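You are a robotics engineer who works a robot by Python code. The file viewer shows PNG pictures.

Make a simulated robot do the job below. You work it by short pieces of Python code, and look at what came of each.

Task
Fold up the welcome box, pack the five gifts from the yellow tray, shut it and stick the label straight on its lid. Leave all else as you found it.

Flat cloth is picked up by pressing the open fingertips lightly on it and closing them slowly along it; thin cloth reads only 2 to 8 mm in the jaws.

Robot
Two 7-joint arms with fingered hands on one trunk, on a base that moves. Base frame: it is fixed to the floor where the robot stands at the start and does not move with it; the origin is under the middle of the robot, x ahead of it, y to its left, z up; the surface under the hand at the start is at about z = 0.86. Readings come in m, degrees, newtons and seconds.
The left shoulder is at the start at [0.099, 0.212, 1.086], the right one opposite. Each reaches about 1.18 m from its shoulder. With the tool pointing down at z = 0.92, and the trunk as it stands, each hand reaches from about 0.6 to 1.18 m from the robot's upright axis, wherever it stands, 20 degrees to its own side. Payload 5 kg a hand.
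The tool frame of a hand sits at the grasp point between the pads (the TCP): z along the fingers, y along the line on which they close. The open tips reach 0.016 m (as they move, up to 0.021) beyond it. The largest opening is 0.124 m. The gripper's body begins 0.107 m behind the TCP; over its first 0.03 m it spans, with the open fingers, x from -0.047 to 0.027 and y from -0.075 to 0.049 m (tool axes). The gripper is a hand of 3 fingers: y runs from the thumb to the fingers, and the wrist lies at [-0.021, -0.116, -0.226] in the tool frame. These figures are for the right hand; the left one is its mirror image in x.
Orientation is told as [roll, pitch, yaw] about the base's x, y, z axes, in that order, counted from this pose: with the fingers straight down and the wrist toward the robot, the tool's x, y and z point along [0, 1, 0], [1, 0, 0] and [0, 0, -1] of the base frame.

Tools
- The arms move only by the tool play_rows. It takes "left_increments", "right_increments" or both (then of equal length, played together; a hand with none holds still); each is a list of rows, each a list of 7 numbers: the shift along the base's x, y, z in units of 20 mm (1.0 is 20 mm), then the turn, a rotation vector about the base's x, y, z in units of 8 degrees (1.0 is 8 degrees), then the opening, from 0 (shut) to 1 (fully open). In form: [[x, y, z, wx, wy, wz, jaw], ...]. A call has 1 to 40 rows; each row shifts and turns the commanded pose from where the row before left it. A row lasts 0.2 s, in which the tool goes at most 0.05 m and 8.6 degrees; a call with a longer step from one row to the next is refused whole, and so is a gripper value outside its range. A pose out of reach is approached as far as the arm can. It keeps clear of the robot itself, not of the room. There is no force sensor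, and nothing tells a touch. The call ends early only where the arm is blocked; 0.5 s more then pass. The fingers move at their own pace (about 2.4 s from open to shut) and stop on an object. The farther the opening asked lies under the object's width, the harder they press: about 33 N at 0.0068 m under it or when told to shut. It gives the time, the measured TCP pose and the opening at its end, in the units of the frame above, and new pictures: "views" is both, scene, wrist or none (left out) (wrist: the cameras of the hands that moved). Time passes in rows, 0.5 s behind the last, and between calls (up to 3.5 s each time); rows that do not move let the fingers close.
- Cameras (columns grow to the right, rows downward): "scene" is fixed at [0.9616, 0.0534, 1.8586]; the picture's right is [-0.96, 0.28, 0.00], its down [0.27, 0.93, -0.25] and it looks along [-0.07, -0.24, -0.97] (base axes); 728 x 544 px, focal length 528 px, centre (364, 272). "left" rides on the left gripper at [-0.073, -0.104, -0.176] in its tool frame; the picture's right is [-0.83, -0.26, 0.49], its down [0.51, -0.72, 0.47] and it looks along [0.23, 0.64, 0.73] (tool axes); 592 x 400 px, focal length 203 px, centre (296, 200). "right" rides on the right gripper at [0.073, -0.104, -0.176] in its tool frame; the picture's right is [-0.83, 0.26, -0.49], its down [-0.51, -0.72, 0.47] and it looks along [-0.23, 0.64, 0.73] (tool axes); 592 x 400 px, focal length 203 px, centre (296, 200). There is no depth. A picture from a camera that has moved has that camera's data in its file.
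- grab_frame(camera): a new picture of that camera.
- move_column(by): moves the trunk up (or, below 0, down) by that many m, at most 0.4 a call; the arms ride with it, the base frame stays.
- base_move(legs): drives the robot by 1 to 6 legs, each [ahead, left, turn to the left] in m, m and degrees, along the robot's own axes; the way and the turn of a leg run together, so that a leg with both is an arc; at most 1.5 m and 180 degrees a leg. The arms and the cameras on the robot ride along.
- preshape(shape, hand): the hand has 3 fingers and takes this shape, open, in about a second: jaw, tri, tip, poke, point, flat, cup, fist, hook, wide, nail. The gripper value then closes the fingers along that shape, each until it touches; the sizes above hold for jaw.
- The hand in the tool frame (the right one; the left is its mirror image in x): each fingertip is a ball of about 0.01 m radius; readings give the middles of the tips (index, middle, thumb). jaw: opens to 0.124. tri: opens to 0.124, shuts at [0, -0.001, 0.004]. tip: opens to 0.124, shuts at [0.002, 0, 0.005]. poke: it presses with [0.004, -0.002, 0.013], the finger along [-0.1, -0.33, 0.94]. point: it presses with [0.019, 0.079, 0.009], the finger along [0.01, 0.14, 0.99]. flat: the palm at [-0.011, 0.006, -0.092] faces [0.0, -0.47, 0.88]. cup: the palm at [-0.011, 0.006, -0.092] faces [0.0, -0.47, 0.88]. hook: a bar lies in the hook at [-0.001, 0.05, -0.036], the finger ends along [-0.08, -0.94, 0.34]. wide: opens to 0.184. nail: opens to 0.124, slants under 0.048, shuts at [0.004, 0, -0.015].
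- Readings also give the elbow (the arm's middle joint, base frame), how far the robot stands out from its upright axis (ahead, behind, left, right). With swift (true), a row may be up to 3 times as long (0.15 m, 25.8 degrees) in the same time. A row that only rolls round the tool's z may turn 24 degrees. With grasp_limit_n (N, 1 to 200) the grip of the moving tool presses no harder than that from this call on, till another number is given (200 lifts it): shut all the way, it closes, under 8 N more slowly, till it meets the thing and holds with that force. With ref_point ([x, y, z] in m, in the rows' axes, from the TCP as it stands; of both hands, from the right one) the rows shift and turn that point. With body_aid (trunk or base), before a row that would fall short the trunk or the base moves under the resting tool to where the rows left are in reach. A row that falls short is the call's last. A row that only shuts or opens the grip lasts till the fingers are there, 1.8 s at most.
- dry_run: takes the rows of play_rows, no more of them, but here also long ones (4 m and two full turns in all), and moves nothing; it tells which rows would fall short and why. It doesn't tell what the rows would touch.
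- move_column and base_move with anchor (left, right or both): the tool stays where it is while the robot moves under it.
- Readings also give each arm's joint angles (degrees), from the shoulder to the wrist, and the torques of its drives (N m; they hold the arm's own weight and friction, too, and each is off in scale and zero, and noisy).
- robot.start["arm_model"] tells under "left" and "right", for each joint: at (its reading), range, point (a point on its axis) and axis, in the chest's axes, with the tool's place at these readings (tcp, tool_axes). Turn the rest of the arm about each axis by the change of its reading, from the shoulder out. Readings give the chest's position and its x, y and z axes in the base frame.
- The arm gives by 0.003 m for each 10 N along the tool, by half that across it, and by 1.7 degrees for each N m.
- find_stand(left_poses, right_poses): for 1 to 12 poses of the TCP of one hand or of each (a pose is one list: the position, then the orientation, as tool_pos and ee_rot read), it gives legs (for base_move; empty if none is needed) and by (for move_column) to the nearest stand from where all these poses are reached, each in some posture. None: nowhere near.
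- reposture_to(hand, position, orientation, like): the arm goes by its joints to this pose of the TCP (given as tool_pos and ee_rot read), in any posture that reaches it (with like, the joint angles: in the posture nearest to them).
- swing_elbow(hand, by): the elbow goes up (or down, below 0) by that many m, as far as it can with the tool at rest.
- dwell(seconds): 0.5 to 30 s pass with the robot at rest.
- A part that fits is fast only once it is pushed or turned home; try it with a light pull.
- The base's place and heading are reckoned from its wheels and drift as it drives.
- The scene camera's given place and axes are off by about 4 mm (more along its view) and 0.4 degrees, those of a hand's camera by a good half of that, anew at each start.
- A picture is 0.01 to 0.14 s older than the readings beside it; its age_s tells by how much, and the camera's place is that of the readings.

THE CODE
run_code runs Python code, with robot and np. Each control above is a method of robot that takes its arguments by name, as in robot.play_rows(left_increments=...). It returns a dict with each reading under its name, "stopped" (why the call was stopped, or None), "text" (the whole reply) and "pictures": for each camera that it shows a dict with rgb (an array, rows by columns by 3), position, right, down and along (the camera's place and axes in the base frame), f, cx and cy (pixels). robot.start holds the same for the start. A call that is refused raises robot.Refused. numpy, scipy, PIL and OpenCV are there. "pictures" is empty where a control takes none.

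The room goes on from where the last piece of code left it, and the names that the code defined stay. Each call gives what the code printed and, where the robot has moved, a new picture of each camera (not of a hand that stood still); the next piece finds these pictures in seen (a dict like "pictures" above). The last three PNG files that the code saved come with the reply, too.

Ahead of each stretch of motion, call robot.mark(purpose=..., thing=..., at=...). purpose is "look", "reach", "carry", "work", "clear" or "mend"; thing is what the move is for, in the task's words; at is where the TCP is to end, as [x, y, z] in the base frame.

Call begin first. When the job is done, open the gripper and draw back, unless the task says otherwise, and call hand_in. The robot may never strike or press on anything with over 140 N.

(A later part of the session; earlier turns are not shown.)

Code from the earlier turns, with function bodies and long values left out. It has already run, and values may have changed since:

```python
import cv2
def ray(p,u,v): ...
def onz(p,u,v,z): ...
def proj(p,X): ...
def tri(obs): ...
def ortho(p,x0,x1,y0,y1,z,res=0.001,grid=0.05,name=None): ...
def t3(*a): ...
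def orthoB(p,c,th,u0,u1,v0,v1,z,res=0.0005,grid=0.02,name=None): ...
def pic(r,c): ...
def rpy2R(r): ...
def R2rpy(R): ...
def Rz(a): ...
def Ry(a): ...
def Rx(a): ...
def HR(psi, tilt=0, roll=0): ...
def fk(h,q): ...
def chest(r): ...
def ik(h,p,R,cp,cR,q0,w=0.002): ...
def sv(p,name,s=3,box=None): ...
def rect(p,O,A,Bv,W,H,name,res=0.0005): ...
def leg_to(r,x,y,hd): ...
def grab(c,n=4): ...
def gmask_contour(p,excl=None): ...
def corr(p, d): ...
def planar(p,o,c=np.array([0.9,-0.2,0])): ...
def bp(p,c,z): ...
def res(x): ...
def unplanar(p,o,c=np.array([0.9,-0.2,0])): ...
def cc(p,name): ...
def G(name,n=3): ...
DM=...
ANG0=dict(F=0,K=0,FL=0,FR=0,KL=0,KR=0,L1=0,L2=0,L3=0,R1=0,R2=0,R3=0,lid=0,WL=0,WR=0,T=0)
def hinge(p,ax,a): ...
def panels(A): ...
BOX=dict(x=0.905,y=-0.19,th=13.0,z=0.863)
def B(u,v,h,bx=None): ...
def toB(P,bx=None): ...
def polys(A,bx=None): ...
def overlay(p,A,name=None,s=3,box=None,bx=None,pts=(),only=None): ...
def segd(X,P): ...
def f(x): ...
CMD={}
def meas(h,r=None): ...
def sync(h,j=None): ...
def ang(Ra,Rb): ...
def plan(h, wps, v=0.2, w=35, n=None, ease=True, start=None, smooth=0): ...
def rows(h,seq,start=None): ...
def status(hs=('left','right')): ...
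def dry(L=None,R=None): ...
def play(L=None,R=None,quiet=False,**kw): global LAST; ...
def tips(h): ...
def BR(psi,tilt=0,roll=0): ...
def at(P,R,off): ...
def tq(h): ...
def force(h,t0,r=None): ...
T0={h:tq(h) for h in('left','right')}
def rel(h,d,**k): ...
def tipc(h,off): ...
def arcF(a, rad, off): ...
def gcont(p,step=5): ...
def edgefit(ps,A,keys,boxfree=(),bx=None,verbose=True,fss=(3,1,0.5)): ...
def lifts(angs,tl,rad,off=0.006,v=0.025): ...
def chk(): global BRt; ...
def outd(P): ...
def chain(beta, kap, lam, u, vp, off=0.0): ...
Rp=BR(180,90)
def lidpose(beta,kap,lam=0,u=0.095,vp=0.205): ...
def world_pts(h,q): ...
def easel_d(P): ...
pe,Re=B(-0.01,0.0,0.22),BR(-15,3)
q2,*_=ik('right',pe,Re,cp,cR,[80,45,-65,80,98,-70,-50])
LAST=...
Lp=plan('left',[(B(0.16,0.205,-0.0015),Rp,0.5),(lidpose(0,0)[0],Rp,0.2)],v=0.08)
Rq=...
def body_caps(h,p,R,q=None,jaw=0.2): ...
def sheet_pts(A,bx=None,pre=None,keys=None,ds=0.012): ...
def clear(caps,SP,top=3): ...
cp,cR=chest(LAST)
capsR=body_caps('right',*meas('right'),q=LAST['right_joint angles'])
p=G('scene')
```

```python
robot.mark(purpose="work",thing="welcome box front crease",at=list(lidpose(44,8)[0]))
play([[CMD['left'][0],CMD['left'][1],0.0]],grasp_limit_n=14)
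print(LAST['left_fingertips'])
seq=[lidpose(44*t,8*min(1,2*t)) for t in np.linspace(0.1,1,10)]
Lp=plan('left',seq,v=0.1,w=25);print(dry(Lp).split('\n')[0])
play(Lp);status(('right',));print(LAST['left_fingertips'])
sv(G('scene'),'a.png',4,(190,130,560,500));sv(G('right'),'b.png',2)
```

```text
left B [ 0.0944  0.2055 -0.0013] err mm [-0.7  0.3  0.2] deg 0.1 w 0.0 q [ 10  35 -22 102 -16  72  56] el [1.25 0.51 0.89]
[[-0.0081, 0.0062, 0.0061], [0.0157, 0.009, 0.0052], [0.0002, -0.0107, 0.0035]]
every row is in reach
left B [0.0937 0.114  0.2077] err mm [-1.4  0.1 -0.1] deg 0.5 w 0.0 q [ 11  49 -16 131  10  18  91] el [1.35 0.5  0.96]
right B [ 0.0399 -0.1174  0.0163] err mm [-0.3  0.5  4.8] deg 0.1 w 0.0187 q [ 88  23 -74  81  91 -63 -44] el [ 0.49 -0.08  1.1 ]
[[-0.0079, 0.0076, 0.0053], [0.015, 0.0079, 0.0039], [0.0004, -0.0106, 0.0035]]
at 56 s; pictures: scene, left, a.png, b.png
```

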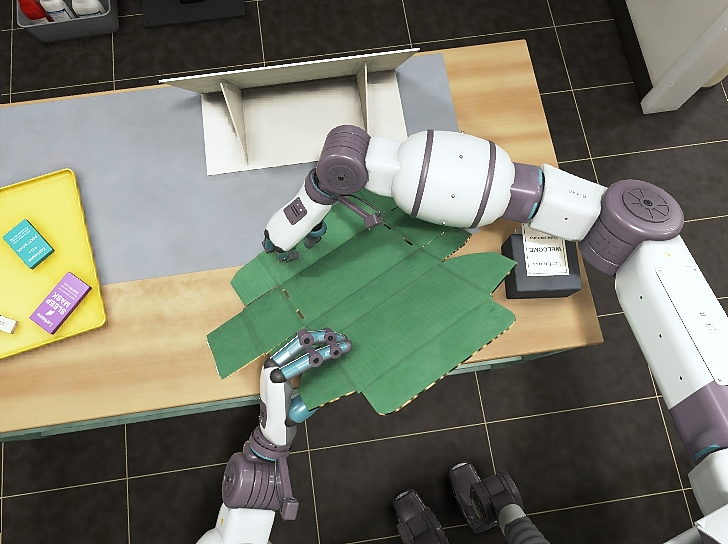

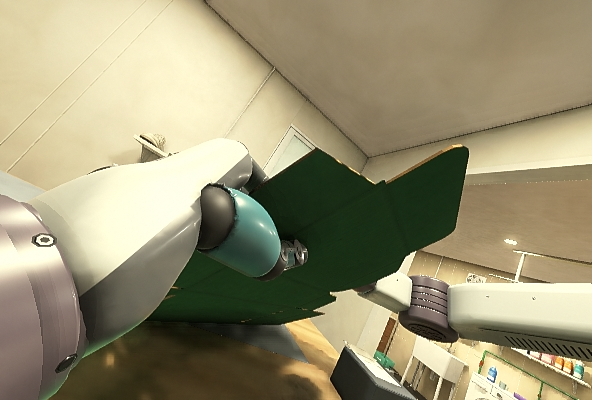

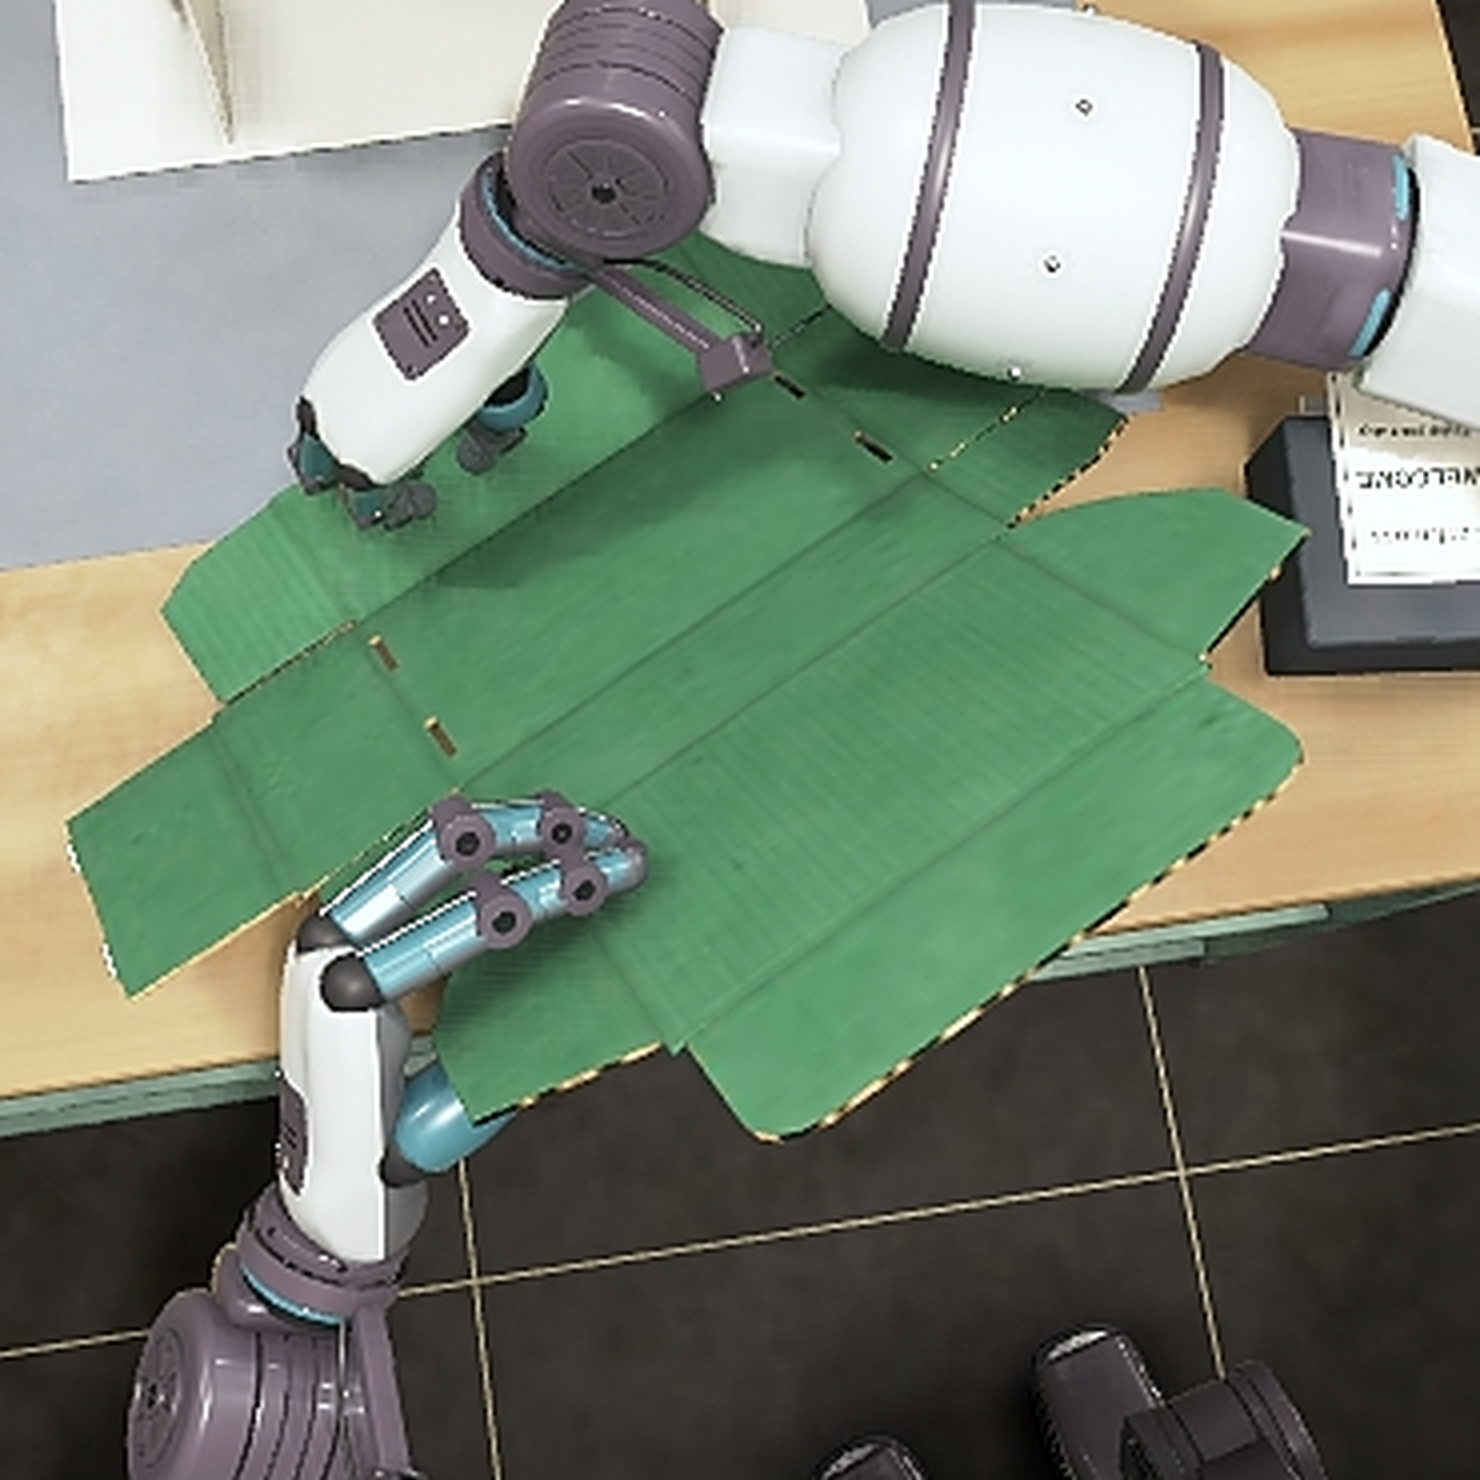

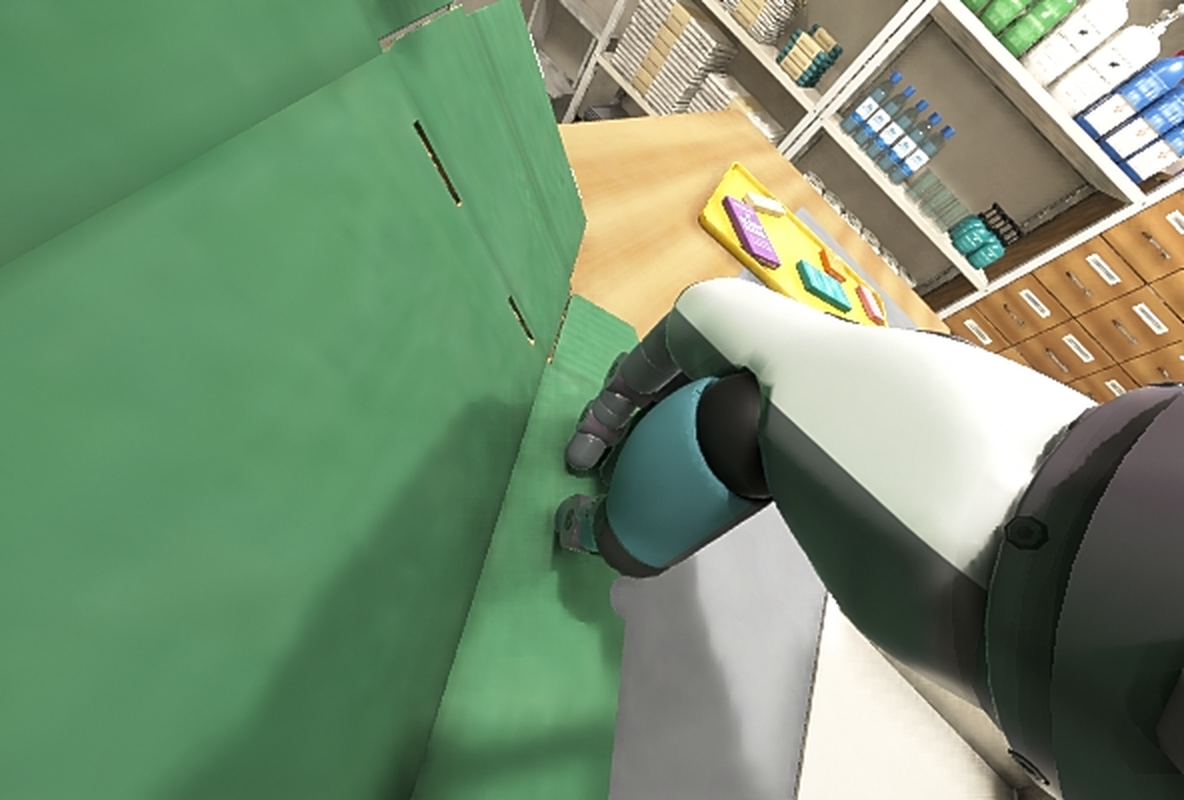

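```python
qR=np.array(LAST['right_joint angles'])
SPk=sheet_pts(dict(ANG0,K=118,lid=0),keys=['K','KR','lid','WR','T']);SPk2=sheet_pts(dict(ANG0,K=118,lid=-30),keys=['K','KR','lid','WR','T']);SPf=sheet_pts(dict(ANG0,F=118),keys=['F','FR'])
for u,v,ps_,tl in[(-.07,0,20,0),(-.07,-.01,20,0),(-.075,-.005,15,8),(-.08,-.005,10,15),(-.085,-.005,5,22),(-.07,-0.03,20,0)]:
    p,R_=B(u,v,0.016),BR(ps_,tl);q,e,er,el=ik('right',p,R_,cp,cR,qR);c=body_caps('right',p,R_,q,0.25)
    print(u,v,ps_,tl,q.round(0),clear(c,SPk,2),clear(c,SPk2,1),clear(c,SPf,1),'easel',round(min(easel_d((a+b_)/2)-r_ for a,b_,r_ in c.values()),3))
```

```text
-0.07 0 20 0 [ 88.  37. -76.  93. 105. -76. -71.] [(-0.023, 'neck', 'WR'), (-0.015, 'hand', 'lid')] [(-0.004, 'cam', 'WR')] [(0.01, 'thumb1', 'F')] easel 0.131
-0.07 -0.01 20 0 [ 88.  36. -76.  91. 105. -76. -72.] [(-0.013, 'neck', 'WR'), (-0.007, 'neck', 'lid')] [(0.004, 'cam', 'WR')] [(0.0, 'thumb1', 'F')] easel 0.122
-0.075 -0.005 15 8 [ 81.  38. -68.  91. 108. -75. -72.] [(-0.012, 'neck', 'WR'), (-0.007, 'hand', 'lid')] [(0.015, 'idx1', 'lid')] [(0.007, 'thumb1', 'F')] easel 0.114
-0.08 -0.005 10 15 [ 75.  38. -59.  90. 110. -75. -72.] [(-0.01, 'neck', 'WR'), (-0.004, 'hand', 'WR')] [(0.019, 'hand', 'lid')] [(0.011, 'thumb1', 'FR')] easel 0.117
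-0.085 -0.005 5 22 [ 67.  38. -50.  90. 111. -74. -72.] [(-0.003, 'hand', 'WR'), (-0.003, 'hand', 'lid')] [(0.02, 'hand', 'lid')] [(0.011, 'mid1', 'F')] easel 0.134
-0.07 -0.03 20 0 [ 89.  34. -76.  88. 105. -77. -73.] [(0.005, 'bracket', 'WR'), (0.005, 'cam', 'WR')] [(0.022, 'cam', 'WR')] [(-0.016, 'thumb1', 'F')] easel 0.105
at 56 s; pictures: none, as the robot has not moved
```

```python
def hold(seq,n): return [seq]*n
robot.mark(purpose="work",thing="welcome box front crease",at=list(lidpose(0,15)[0]))
seq=[lidpose(44*(1-t),8+7*t) for t in np.linspace(0.1,1,10)]
Lp=hold(list(CMD['left']),2)+plan('left',seq,v=0.11,w=25)
RH=BR(10,15)
Rq=plan('right',[(B(0.03,-0.122,0.075),None,None,0.1),(B(-0.04,-0.09,0.11),BR(3,8),0.12,0.08),(B(-0.08,-0.012,0.06),RH,0.12,0.09),(B(-0.08,-0.012,0.03),None,None,0.06),(B(-0.08,-0.012,0.016),None,None,0.025)],smooth=1)
print(len(Lp),len(Rq),dry(Lp,Rq).split('\n')[0])
play(Lp,Rq)
print(toB(tips('right')))
ps=[G('scene'),G('right')]
best=None
for F0 in(5,20,35):
    A_,b=edgefit(ps[:1],dict(ANG0,F=F0,K=15),['F','K','lid'],('x','y','th'),fss=(5,2,0.7))
sv(ps[0],'a.png',4,(190,130,560,500));sv(ps[1],'b.png',2)
```

```text
14 22 every row is in reach
left B [0.0935 0.2004 0.0309] err mm [-1.3 -1.1 -0.4] deg 0.1 w 0.0 q [  7  37 -21 108 -11  61  65] el [1.27 0.54 0.9 ]
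right B [-0.0807 -0.0108  0.0218] err mm [-1.   0.9  5.8] deg 0.4 w 0.0165 q [ 78  39 -64  90 112 -73 -73] el [ 0.36 -0.01  1.07]
[[-0.0641  0.      0.0222]
 [-0.0597 -0.0221  0.0222]
 [-0.0957 -0.0117  0.0151]]
{'F': 18.2, 'K': 9.6, 'lid': 5.3} {'x': 0.8997, 'y': -0.176, 'th': 17.4853, 'z': 0.863} inl 0.47
{'F': 18.2, 'K': 9.6, 'lid': 5.3} {'x': 0.8997, 'y': -0.176, 'th': 17.4853, 'z': 0.863} inl 0.47
{'F': 18.2, 'K': 9.6, 'lid': 5.3} {'x': 0.8997, 'y': -0.176, 'th': 17.4853, 'z': 0.863} inl 0.47
at 61 s; pictures: scene, right, left, a.png, b.png
```

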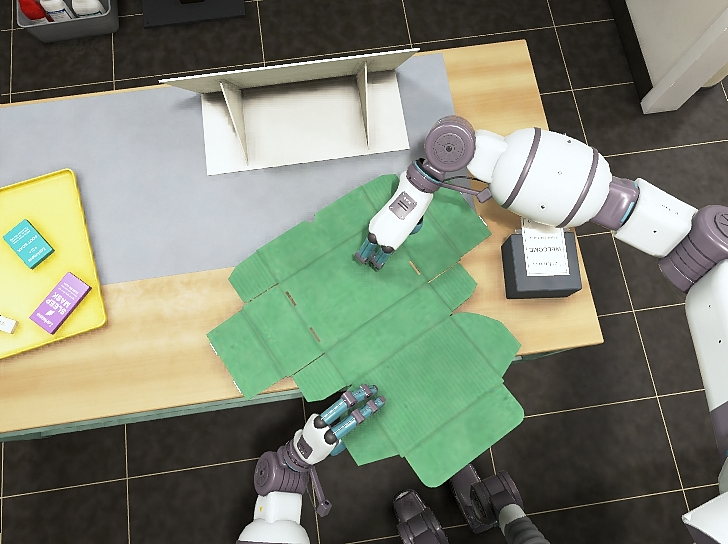

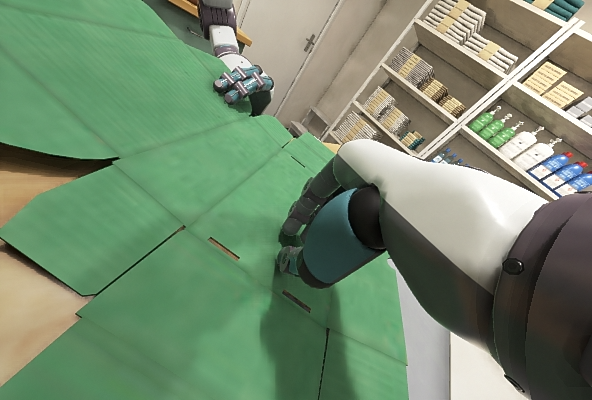

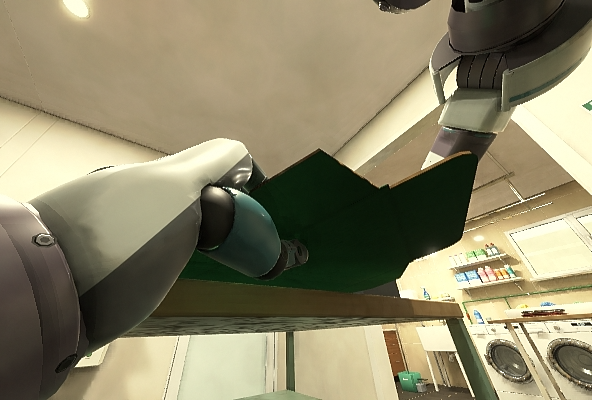

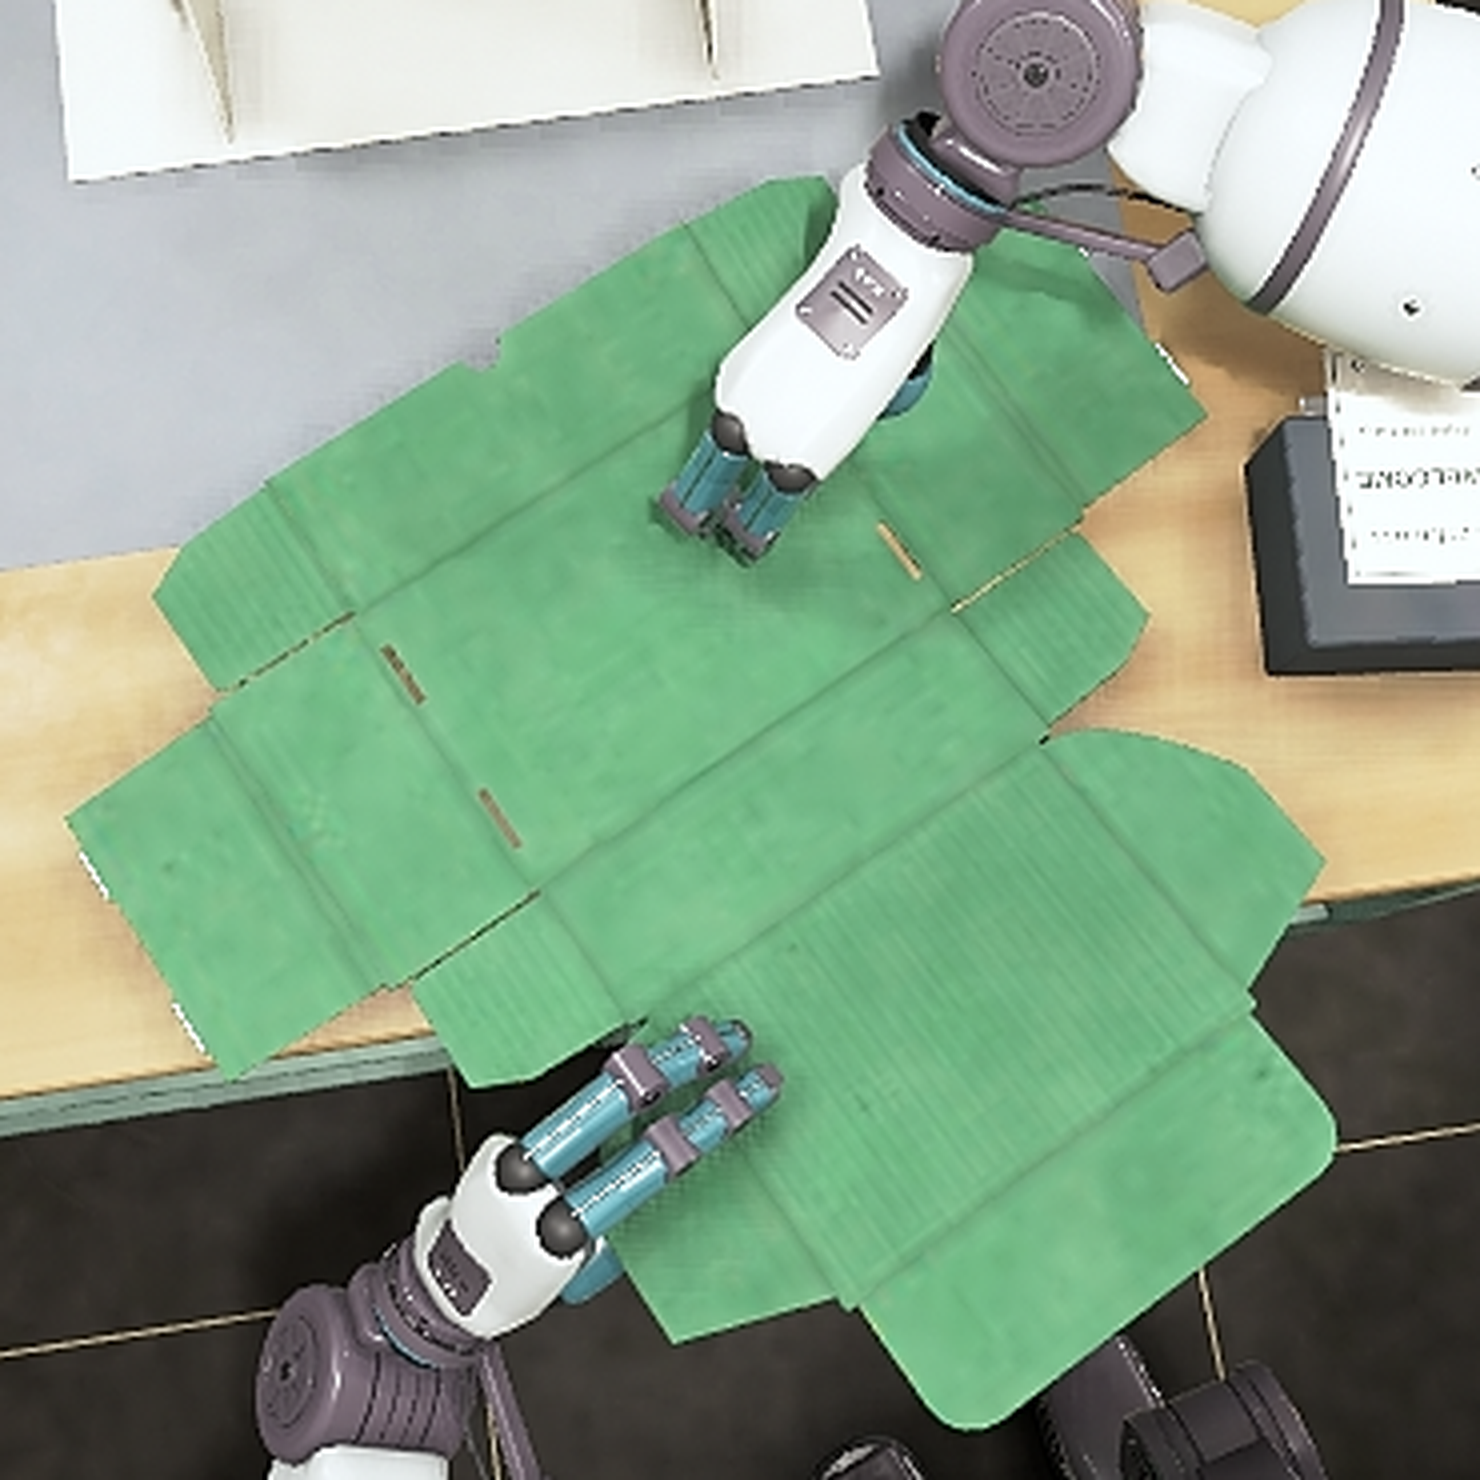

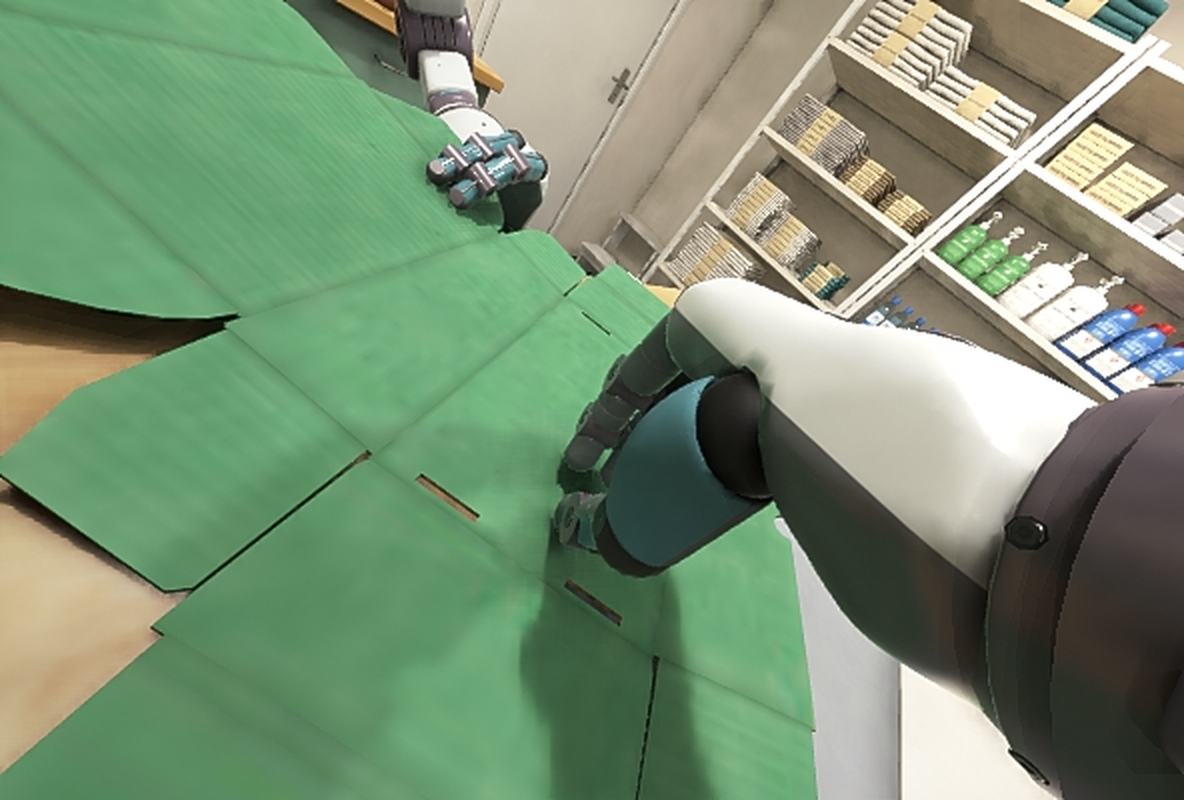

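```python
def BRot(bx): return Rz(bx['th'])@Ry(bx.get('ry',0))@Rx(bx.get('rx',0))
def polys(A,bx=None):
    bx=bx or BOX;o={};Q=BRot(bx)
    for k,(T,pts) in panels(A).items():
        P=np.c_[np.array(pts),np.zeros(len(pts))]@T[:3,:3].T+T[:3,3]
        o[k]=P@Q.T+[bx['x'],bx['y'],bx['z']]
    return o
def edgefit(ps,A,keys,boxfree=(),bx=None,verbose=True,fss=(3,1,0.5)):
    bx0=dict(bx or BOX);bx0.setdefault('rx',0);bx0.setdefault('ry',0);cs=[gcont(p)[0] for p in ps]
    sc_=lambda k:1 if k in('th','rx','ry') else 1000
    def un(x):
        A2=dict(A);b=dict(bx0)
        for k,v in zip(keys,x):A2[k]=float(v)
        for k,v in zip(boxfree,x[len(keys):]):b[k]=float(v/sc_(k))
        return A2,b
    def f(x):
        A2,b=un(x);o=[];PP=polys(A2,b)
        for p,c in zip(ps,cs):
            ds=[]
            for k,P in PP.items():
                zz=(P-p['position'])@p['along']
                if zz.min()>0.01: ds.append(segd(c,proj(p,P)))
            o.append(np.min(ds,0))
        return np.concatenate(o)
    x=np.array([A[k] for k in keys]+[bx0[k]*sc_(k) for k in boxfree],float)
    for fs in fss:
        for it in range(8):
            r0=f(x);J=np.stack([(f(x+e*0.05)-r0)/0.05 for e in np.eye(len(x))],1)
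            w=1/(1+(r0/fs)**2)**2
            dx=-np.linalg.solve((J*w[:,None]).T@J+np.eye(len(x))*0.05,(J*w[:,None]).T@r0);x=x+np.clip(dx,-4,4)
            if np.abs(dx).max()<0.03:break
    A2,b=un(x)
    if verbose: print({k:round(float(A2[k]),1) for k in keys},{k:round(float(b[k]),4) for k in b},'inl',(f(x)<1).mean().round(2))
    return A2,b
ps=[G('scene'),G('right'),G('left')]
A_,b=edgefit(ps[:2],dict(ANG0,F=18,K=10,lid=5),['F','K','lid','L1','R1'],('x','y','z','th','rx','ry'),bx=dict(b),fss=(4,2,1))
overlay(ps[0],A_,'a.png',s=4,box=(190,160,540,500),bx=b);overlay(ps[1],A_,'b.png',s=3,bx=b);overlay(ps[2],A_,'c.png',s=3,bx=b);
```

```text
{'F': 16.2, 'K': 5.0, 'lid': 8.1, 'L1': -1.5, 'R1': 6.0} {'x': 0.8987, 'y': -0.1733, 'th': 17.7097, 'z': 0.8721, 'rx': 0.0967, 'ry': -2.148} inl 0.51
at 61 s; pictures: a.png, b.png, c.png
```

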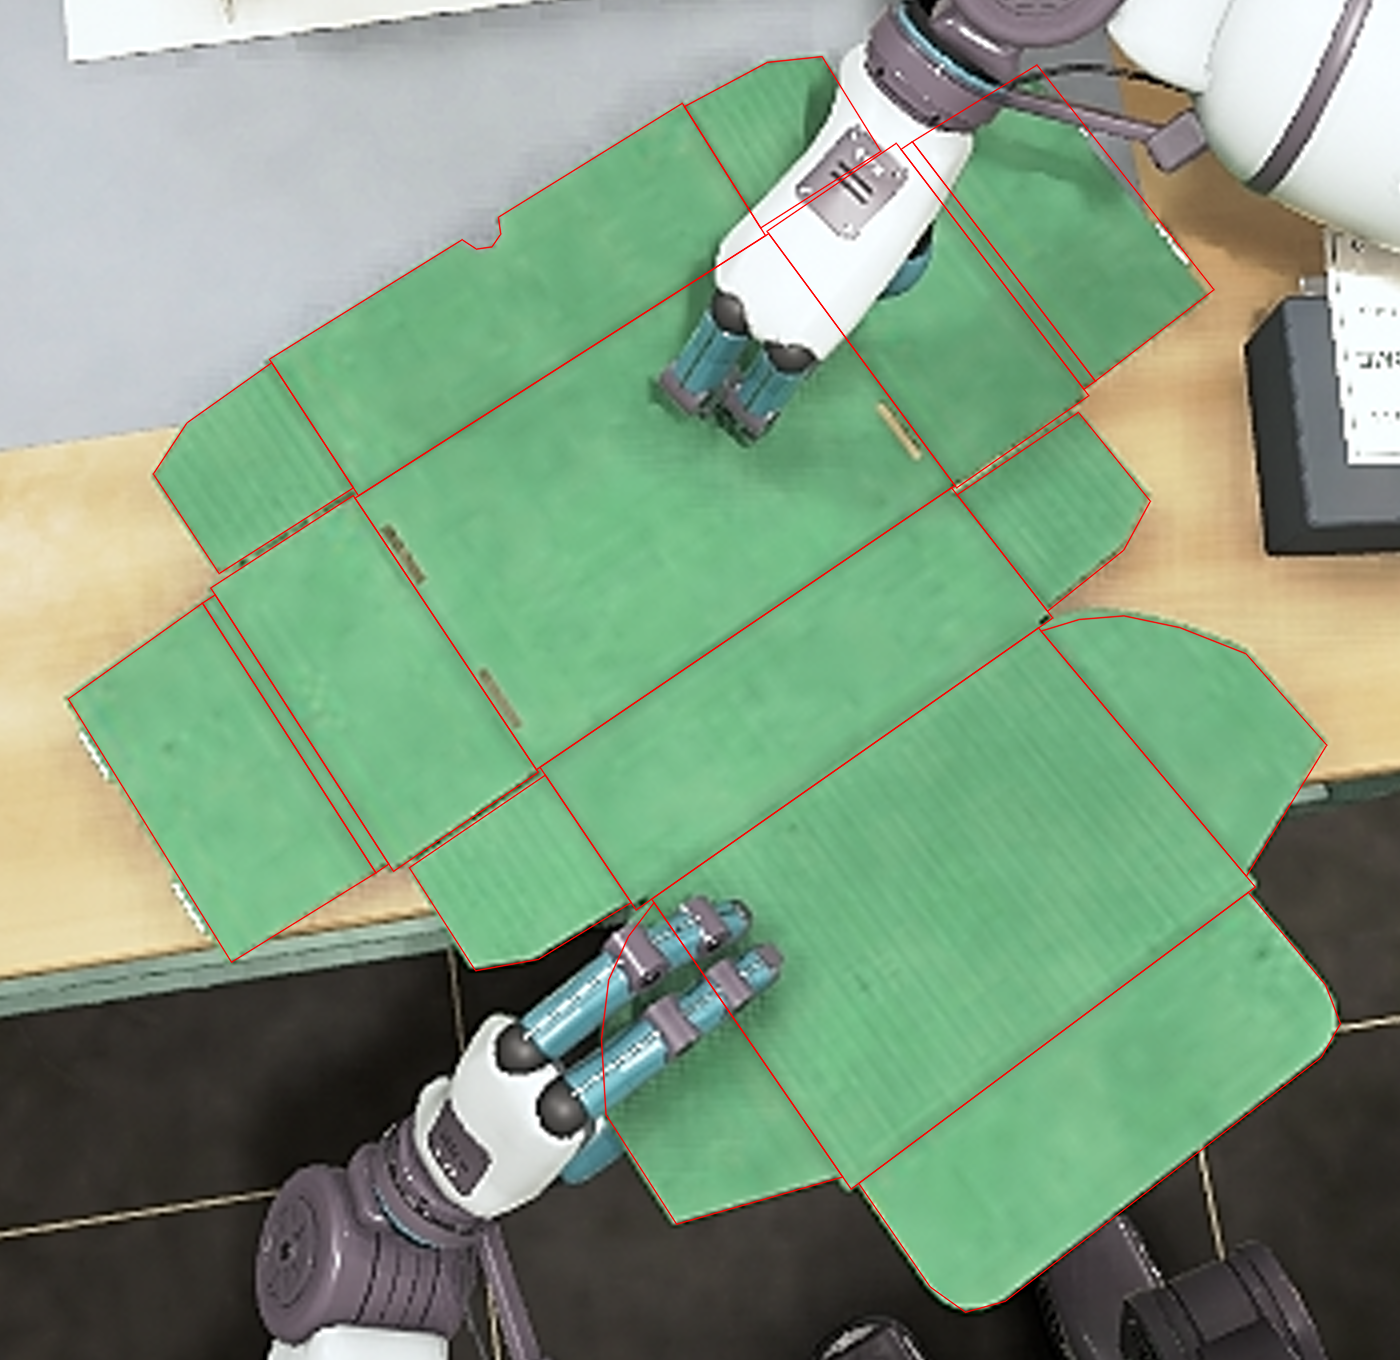

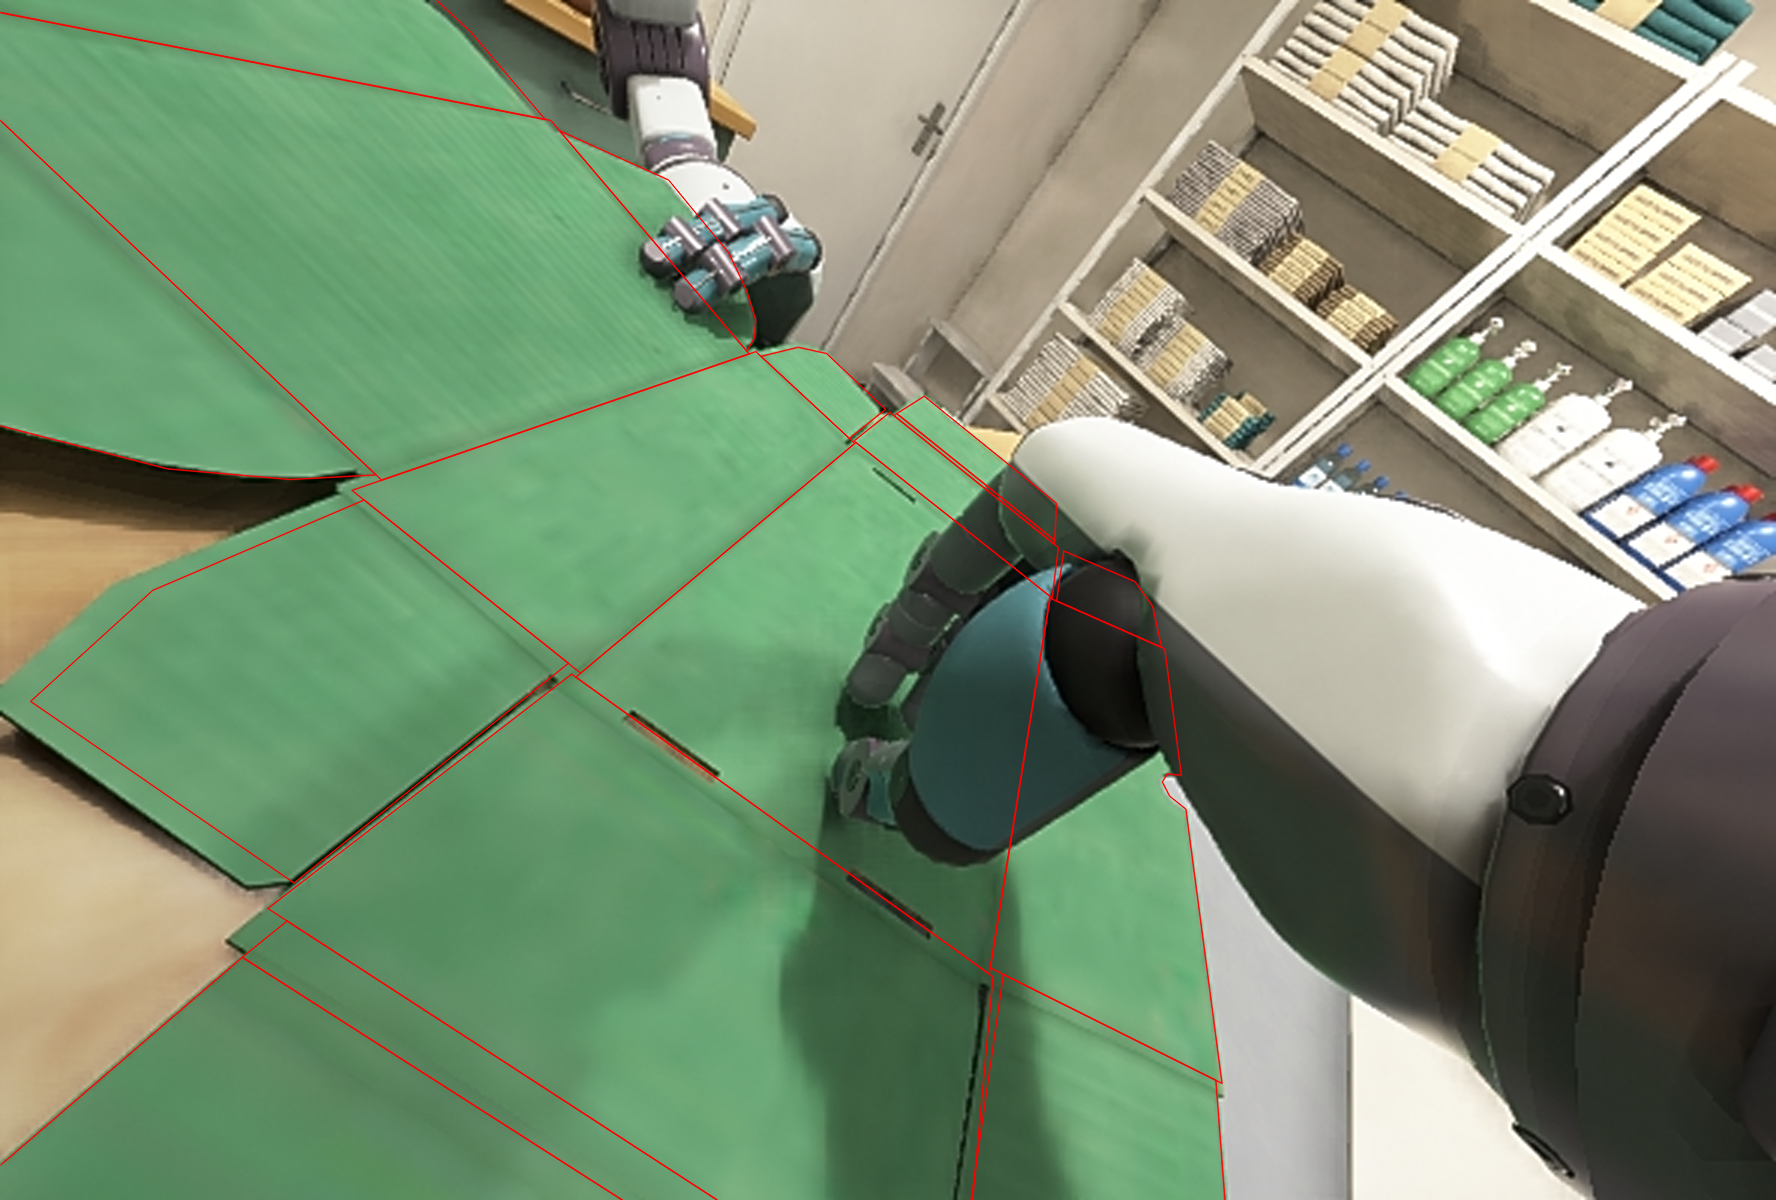

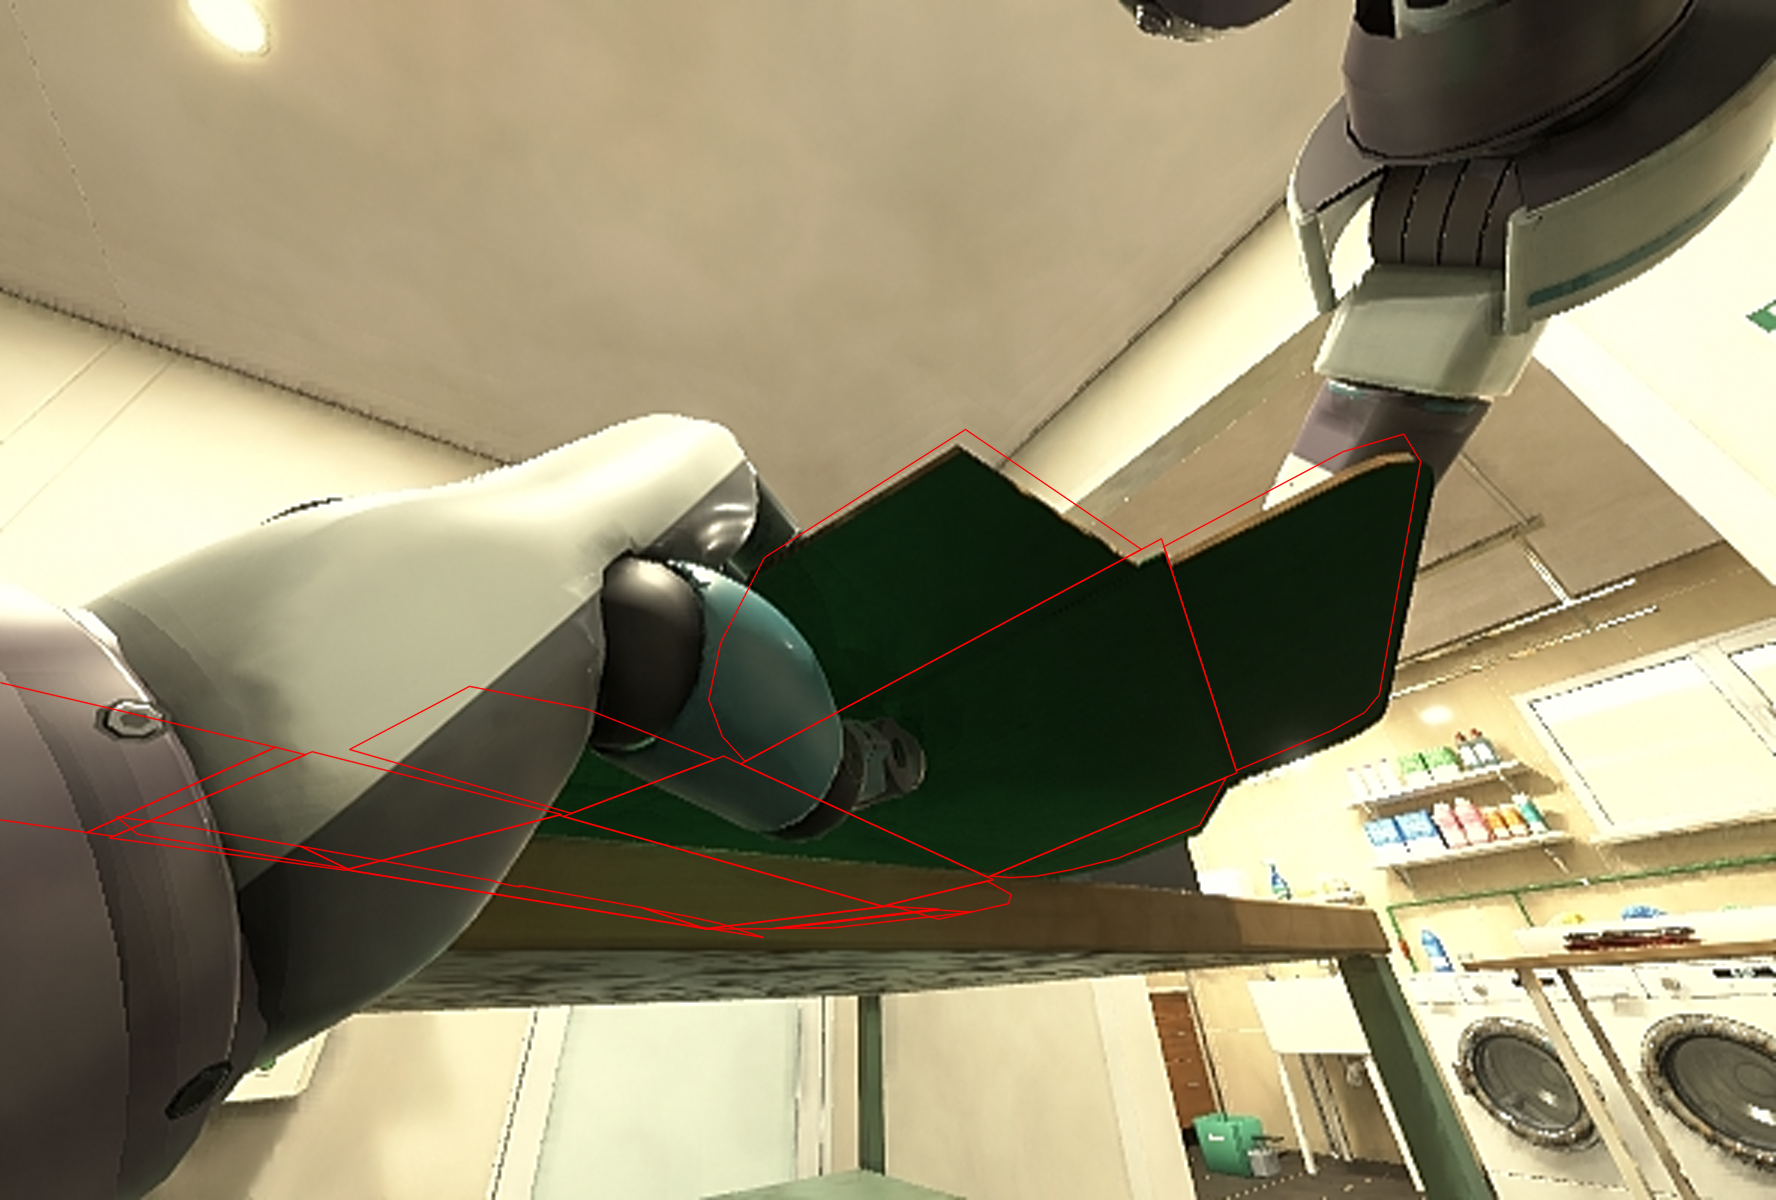

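```python
BOX.update(x=0.899,y=-0.175,th=17.6)
qR=np.array(LAST['right_joint angles'])
for ka in(105,112,118):
  SPk=sheet_pts(dict(ANG0,K=ka,lid=3),keys=['K','KR','lid','WR','T'])
  for u,v,ps_,tl in[(-.055,-.045,15,0),(-.06,-.05,22,0),(-.06,-.052,10,0)]:
    p,R_=B(u,v,0.016),BR(ps_,tl);q,e,er,el=ik('right',p,R_,cp,cR,qR);c=body_caps('right',p,R_,q,0.45)
    print(ka,u,v,ps_,tl,q.round(0),clear(c,SPk,2),'easel',round(min(easel_d((a+b_)/2)-r_ for a,b_,r_ in c.values()),3))
```

```text
105 -0.055 -0.045 15 0 [ 88.  33. -74.  86. 103. -75. -68.] [(-0.003, 'cam', 'WR'), (0.013, 'fore', 'WR')] easel 0.102
105 -0.06 -0.05 22 0 [ 90.  31. -76.  83. 106. -78. -76.] [(0.018, 'cam', 'WR'), (0.019, 'fore', 'WR')] easel 0.087
105 -0.06 -0.052 10 0 [ 87.  33. -72.  87. 101. -73. -64.] [(-0.006, 'cam', 'WR'), (0.011, 'bracket', 'WR')] easel 0.1
112 -0.055 -0.045 15 0 [ 88.  33. -74.  86. 103. -75. -68.] [(-0.015, 'cam', 'WR'), (0.004, 'bracket', 'WR')] easel 0.102
112 -0.06 -0.05 22 0 [ 90.  31. -76.  83. 106. -78. -76.] [(-0.002, 'cam', 'WR'), (0.016, 'fore', 'WR')] easel 0.087
112 -0.06 -0.052 10 0 [ 87.  33. -72.  87. 101. -73. -64.] [(-0.013, 'cam', 'WR'), (0.003, 'bracket', 'WR')] easel 0.1
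118 -0.055 -0.045 15 0 [ 88.  33. -74.  86. 103. -75. -68.] [(0.002, 'bracket', 'WR'), (0.005, 'cam', 'WR')] easel 0.102
118 -0.06 -0.05 22 0 [ 90.  31. -76.  83. 106. -78. -76.] [(-0.004, 'cam', 'WR'), (0.015, 'bracket', 'WR')] easel 0.087
118 -0.06 -0.052 10 0 [ 87.  33. -72.  87. 101. -73. -64.] [(0.002, 'bracket', 'WR'), (0.007, 'cam', 'WR')] easel 0.1
at 61 s; pictures: none, as the robot has not moved
```

```python
RH=BR(12,22);pH=B(-0.05,-0.048,0.0155)
q,e,er,el=ik('right',pH,RH,cp,cR,qR);c=body_caps('right',pH,RH,q,0.1)
for ka in(105,112,118): print(ka,clear(c,sheet_pts(dict(ANG0,K=ka,lid=3),keys=['K','KR','lid','WR','T']),2))
print(clear(c,sheet_pts(dict(ANG0,F=18),keys=['F','FR']),2),'easel',round(min(easel_d((a+b_)/2)-r_ for a,b_,r_ in c.values()),3))
robot.mark(purpose="work",thing="welcome box back wall",at=list(lidpose(0,90)[0]))
Rq=plan('right',[(B(-0.075,-0.018,0.04),None,None,0.06),(B(-0.052,-0.046,0.04),RH,0.1,0.08),(pH,None,None,0.03)],smooth=1)
play(None,Rq);print(toB(tips('right')))
Lp=plan('left',[lidpose(0,k,-2) for k in np.linspace(22,85,8)],v=0.08,w=28)
print(dry(Lp).split('\n')[0]);play(Lp);status(('right',));print(LAST['left_fingertips'])
ps=[G('scene'),G('right'),G('left')]
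A_,b=edgefit(ps[:1],dict(ANG0,F=17,K=85,lid=0),['F','K','lid'],('x','y','th'),fss=(4,2,1))
overlay(ps[0],A_,'a.png',s=4,box=(190,160,540,450),bx=b);overlay(ps[1],A_,'b.png',s=2,bx=b);overlay(ps[2],A_,'c.png',s=2,bx=b);
```

```text
105 [(0.041, 'cam', 'WR'), (0.044, 'fore', 'WR')]
112 [(0.029, 'cam', 'WR'), (0.041, 'fore', 'WR')]
118 [(0.023, 'cam', 'WR'), (0.032, 'hand', 'lid')]
[(0.029, 'thumb1', 'F'), (0.036, 'thumb1', 'FR')] easel 0.084
right B [-0.0522 -0.0486  0.0202] err mm [-2.  -1.2  4.7] deg 0.2 w 0.0138 q [ 78  33 -61  80 118 -76 -79] el [ 0.41 -0.03  1.06]
[[-0.0379 -0.0368  0.0223]
 [-0.0318 -0.0596  0.0224]
 [-0.0644 -0.0504  0.0121]]
every row is in reach
left B [0.0953 0.0943 0.125 ] err mm [-0.2  1.7 -0.7] deg 0.4 w 0.0 q [ 12  53 -22 129  20   4 105] el [1.37 0.5  0.99]
right B [-0.0487 -0.0487  0.0237] err mm [ 1.4 -0.2  8.2] deg 0.3 w 0.0134 q [ 78  33 -61  80 118 -76 -79] el [ 0.41 -0.03  1.06]
[[-0.0088, 0.0071, 0.0059], [0.0162, 0.0066, 0.005], [-0.0005, -0.0107, 0.0026]]
{'F': 18.9, 'K': 84.7, 'lid': -0.4} {'x': 0.9017, 'y': -0.1768, 'th': 17.3298, 'z': 0.863, 'rx': 0.0, 'ry': 0.0} inl 0.61
at 67 s; pictures: scene, right, left, a.png, b.png, c.png
```

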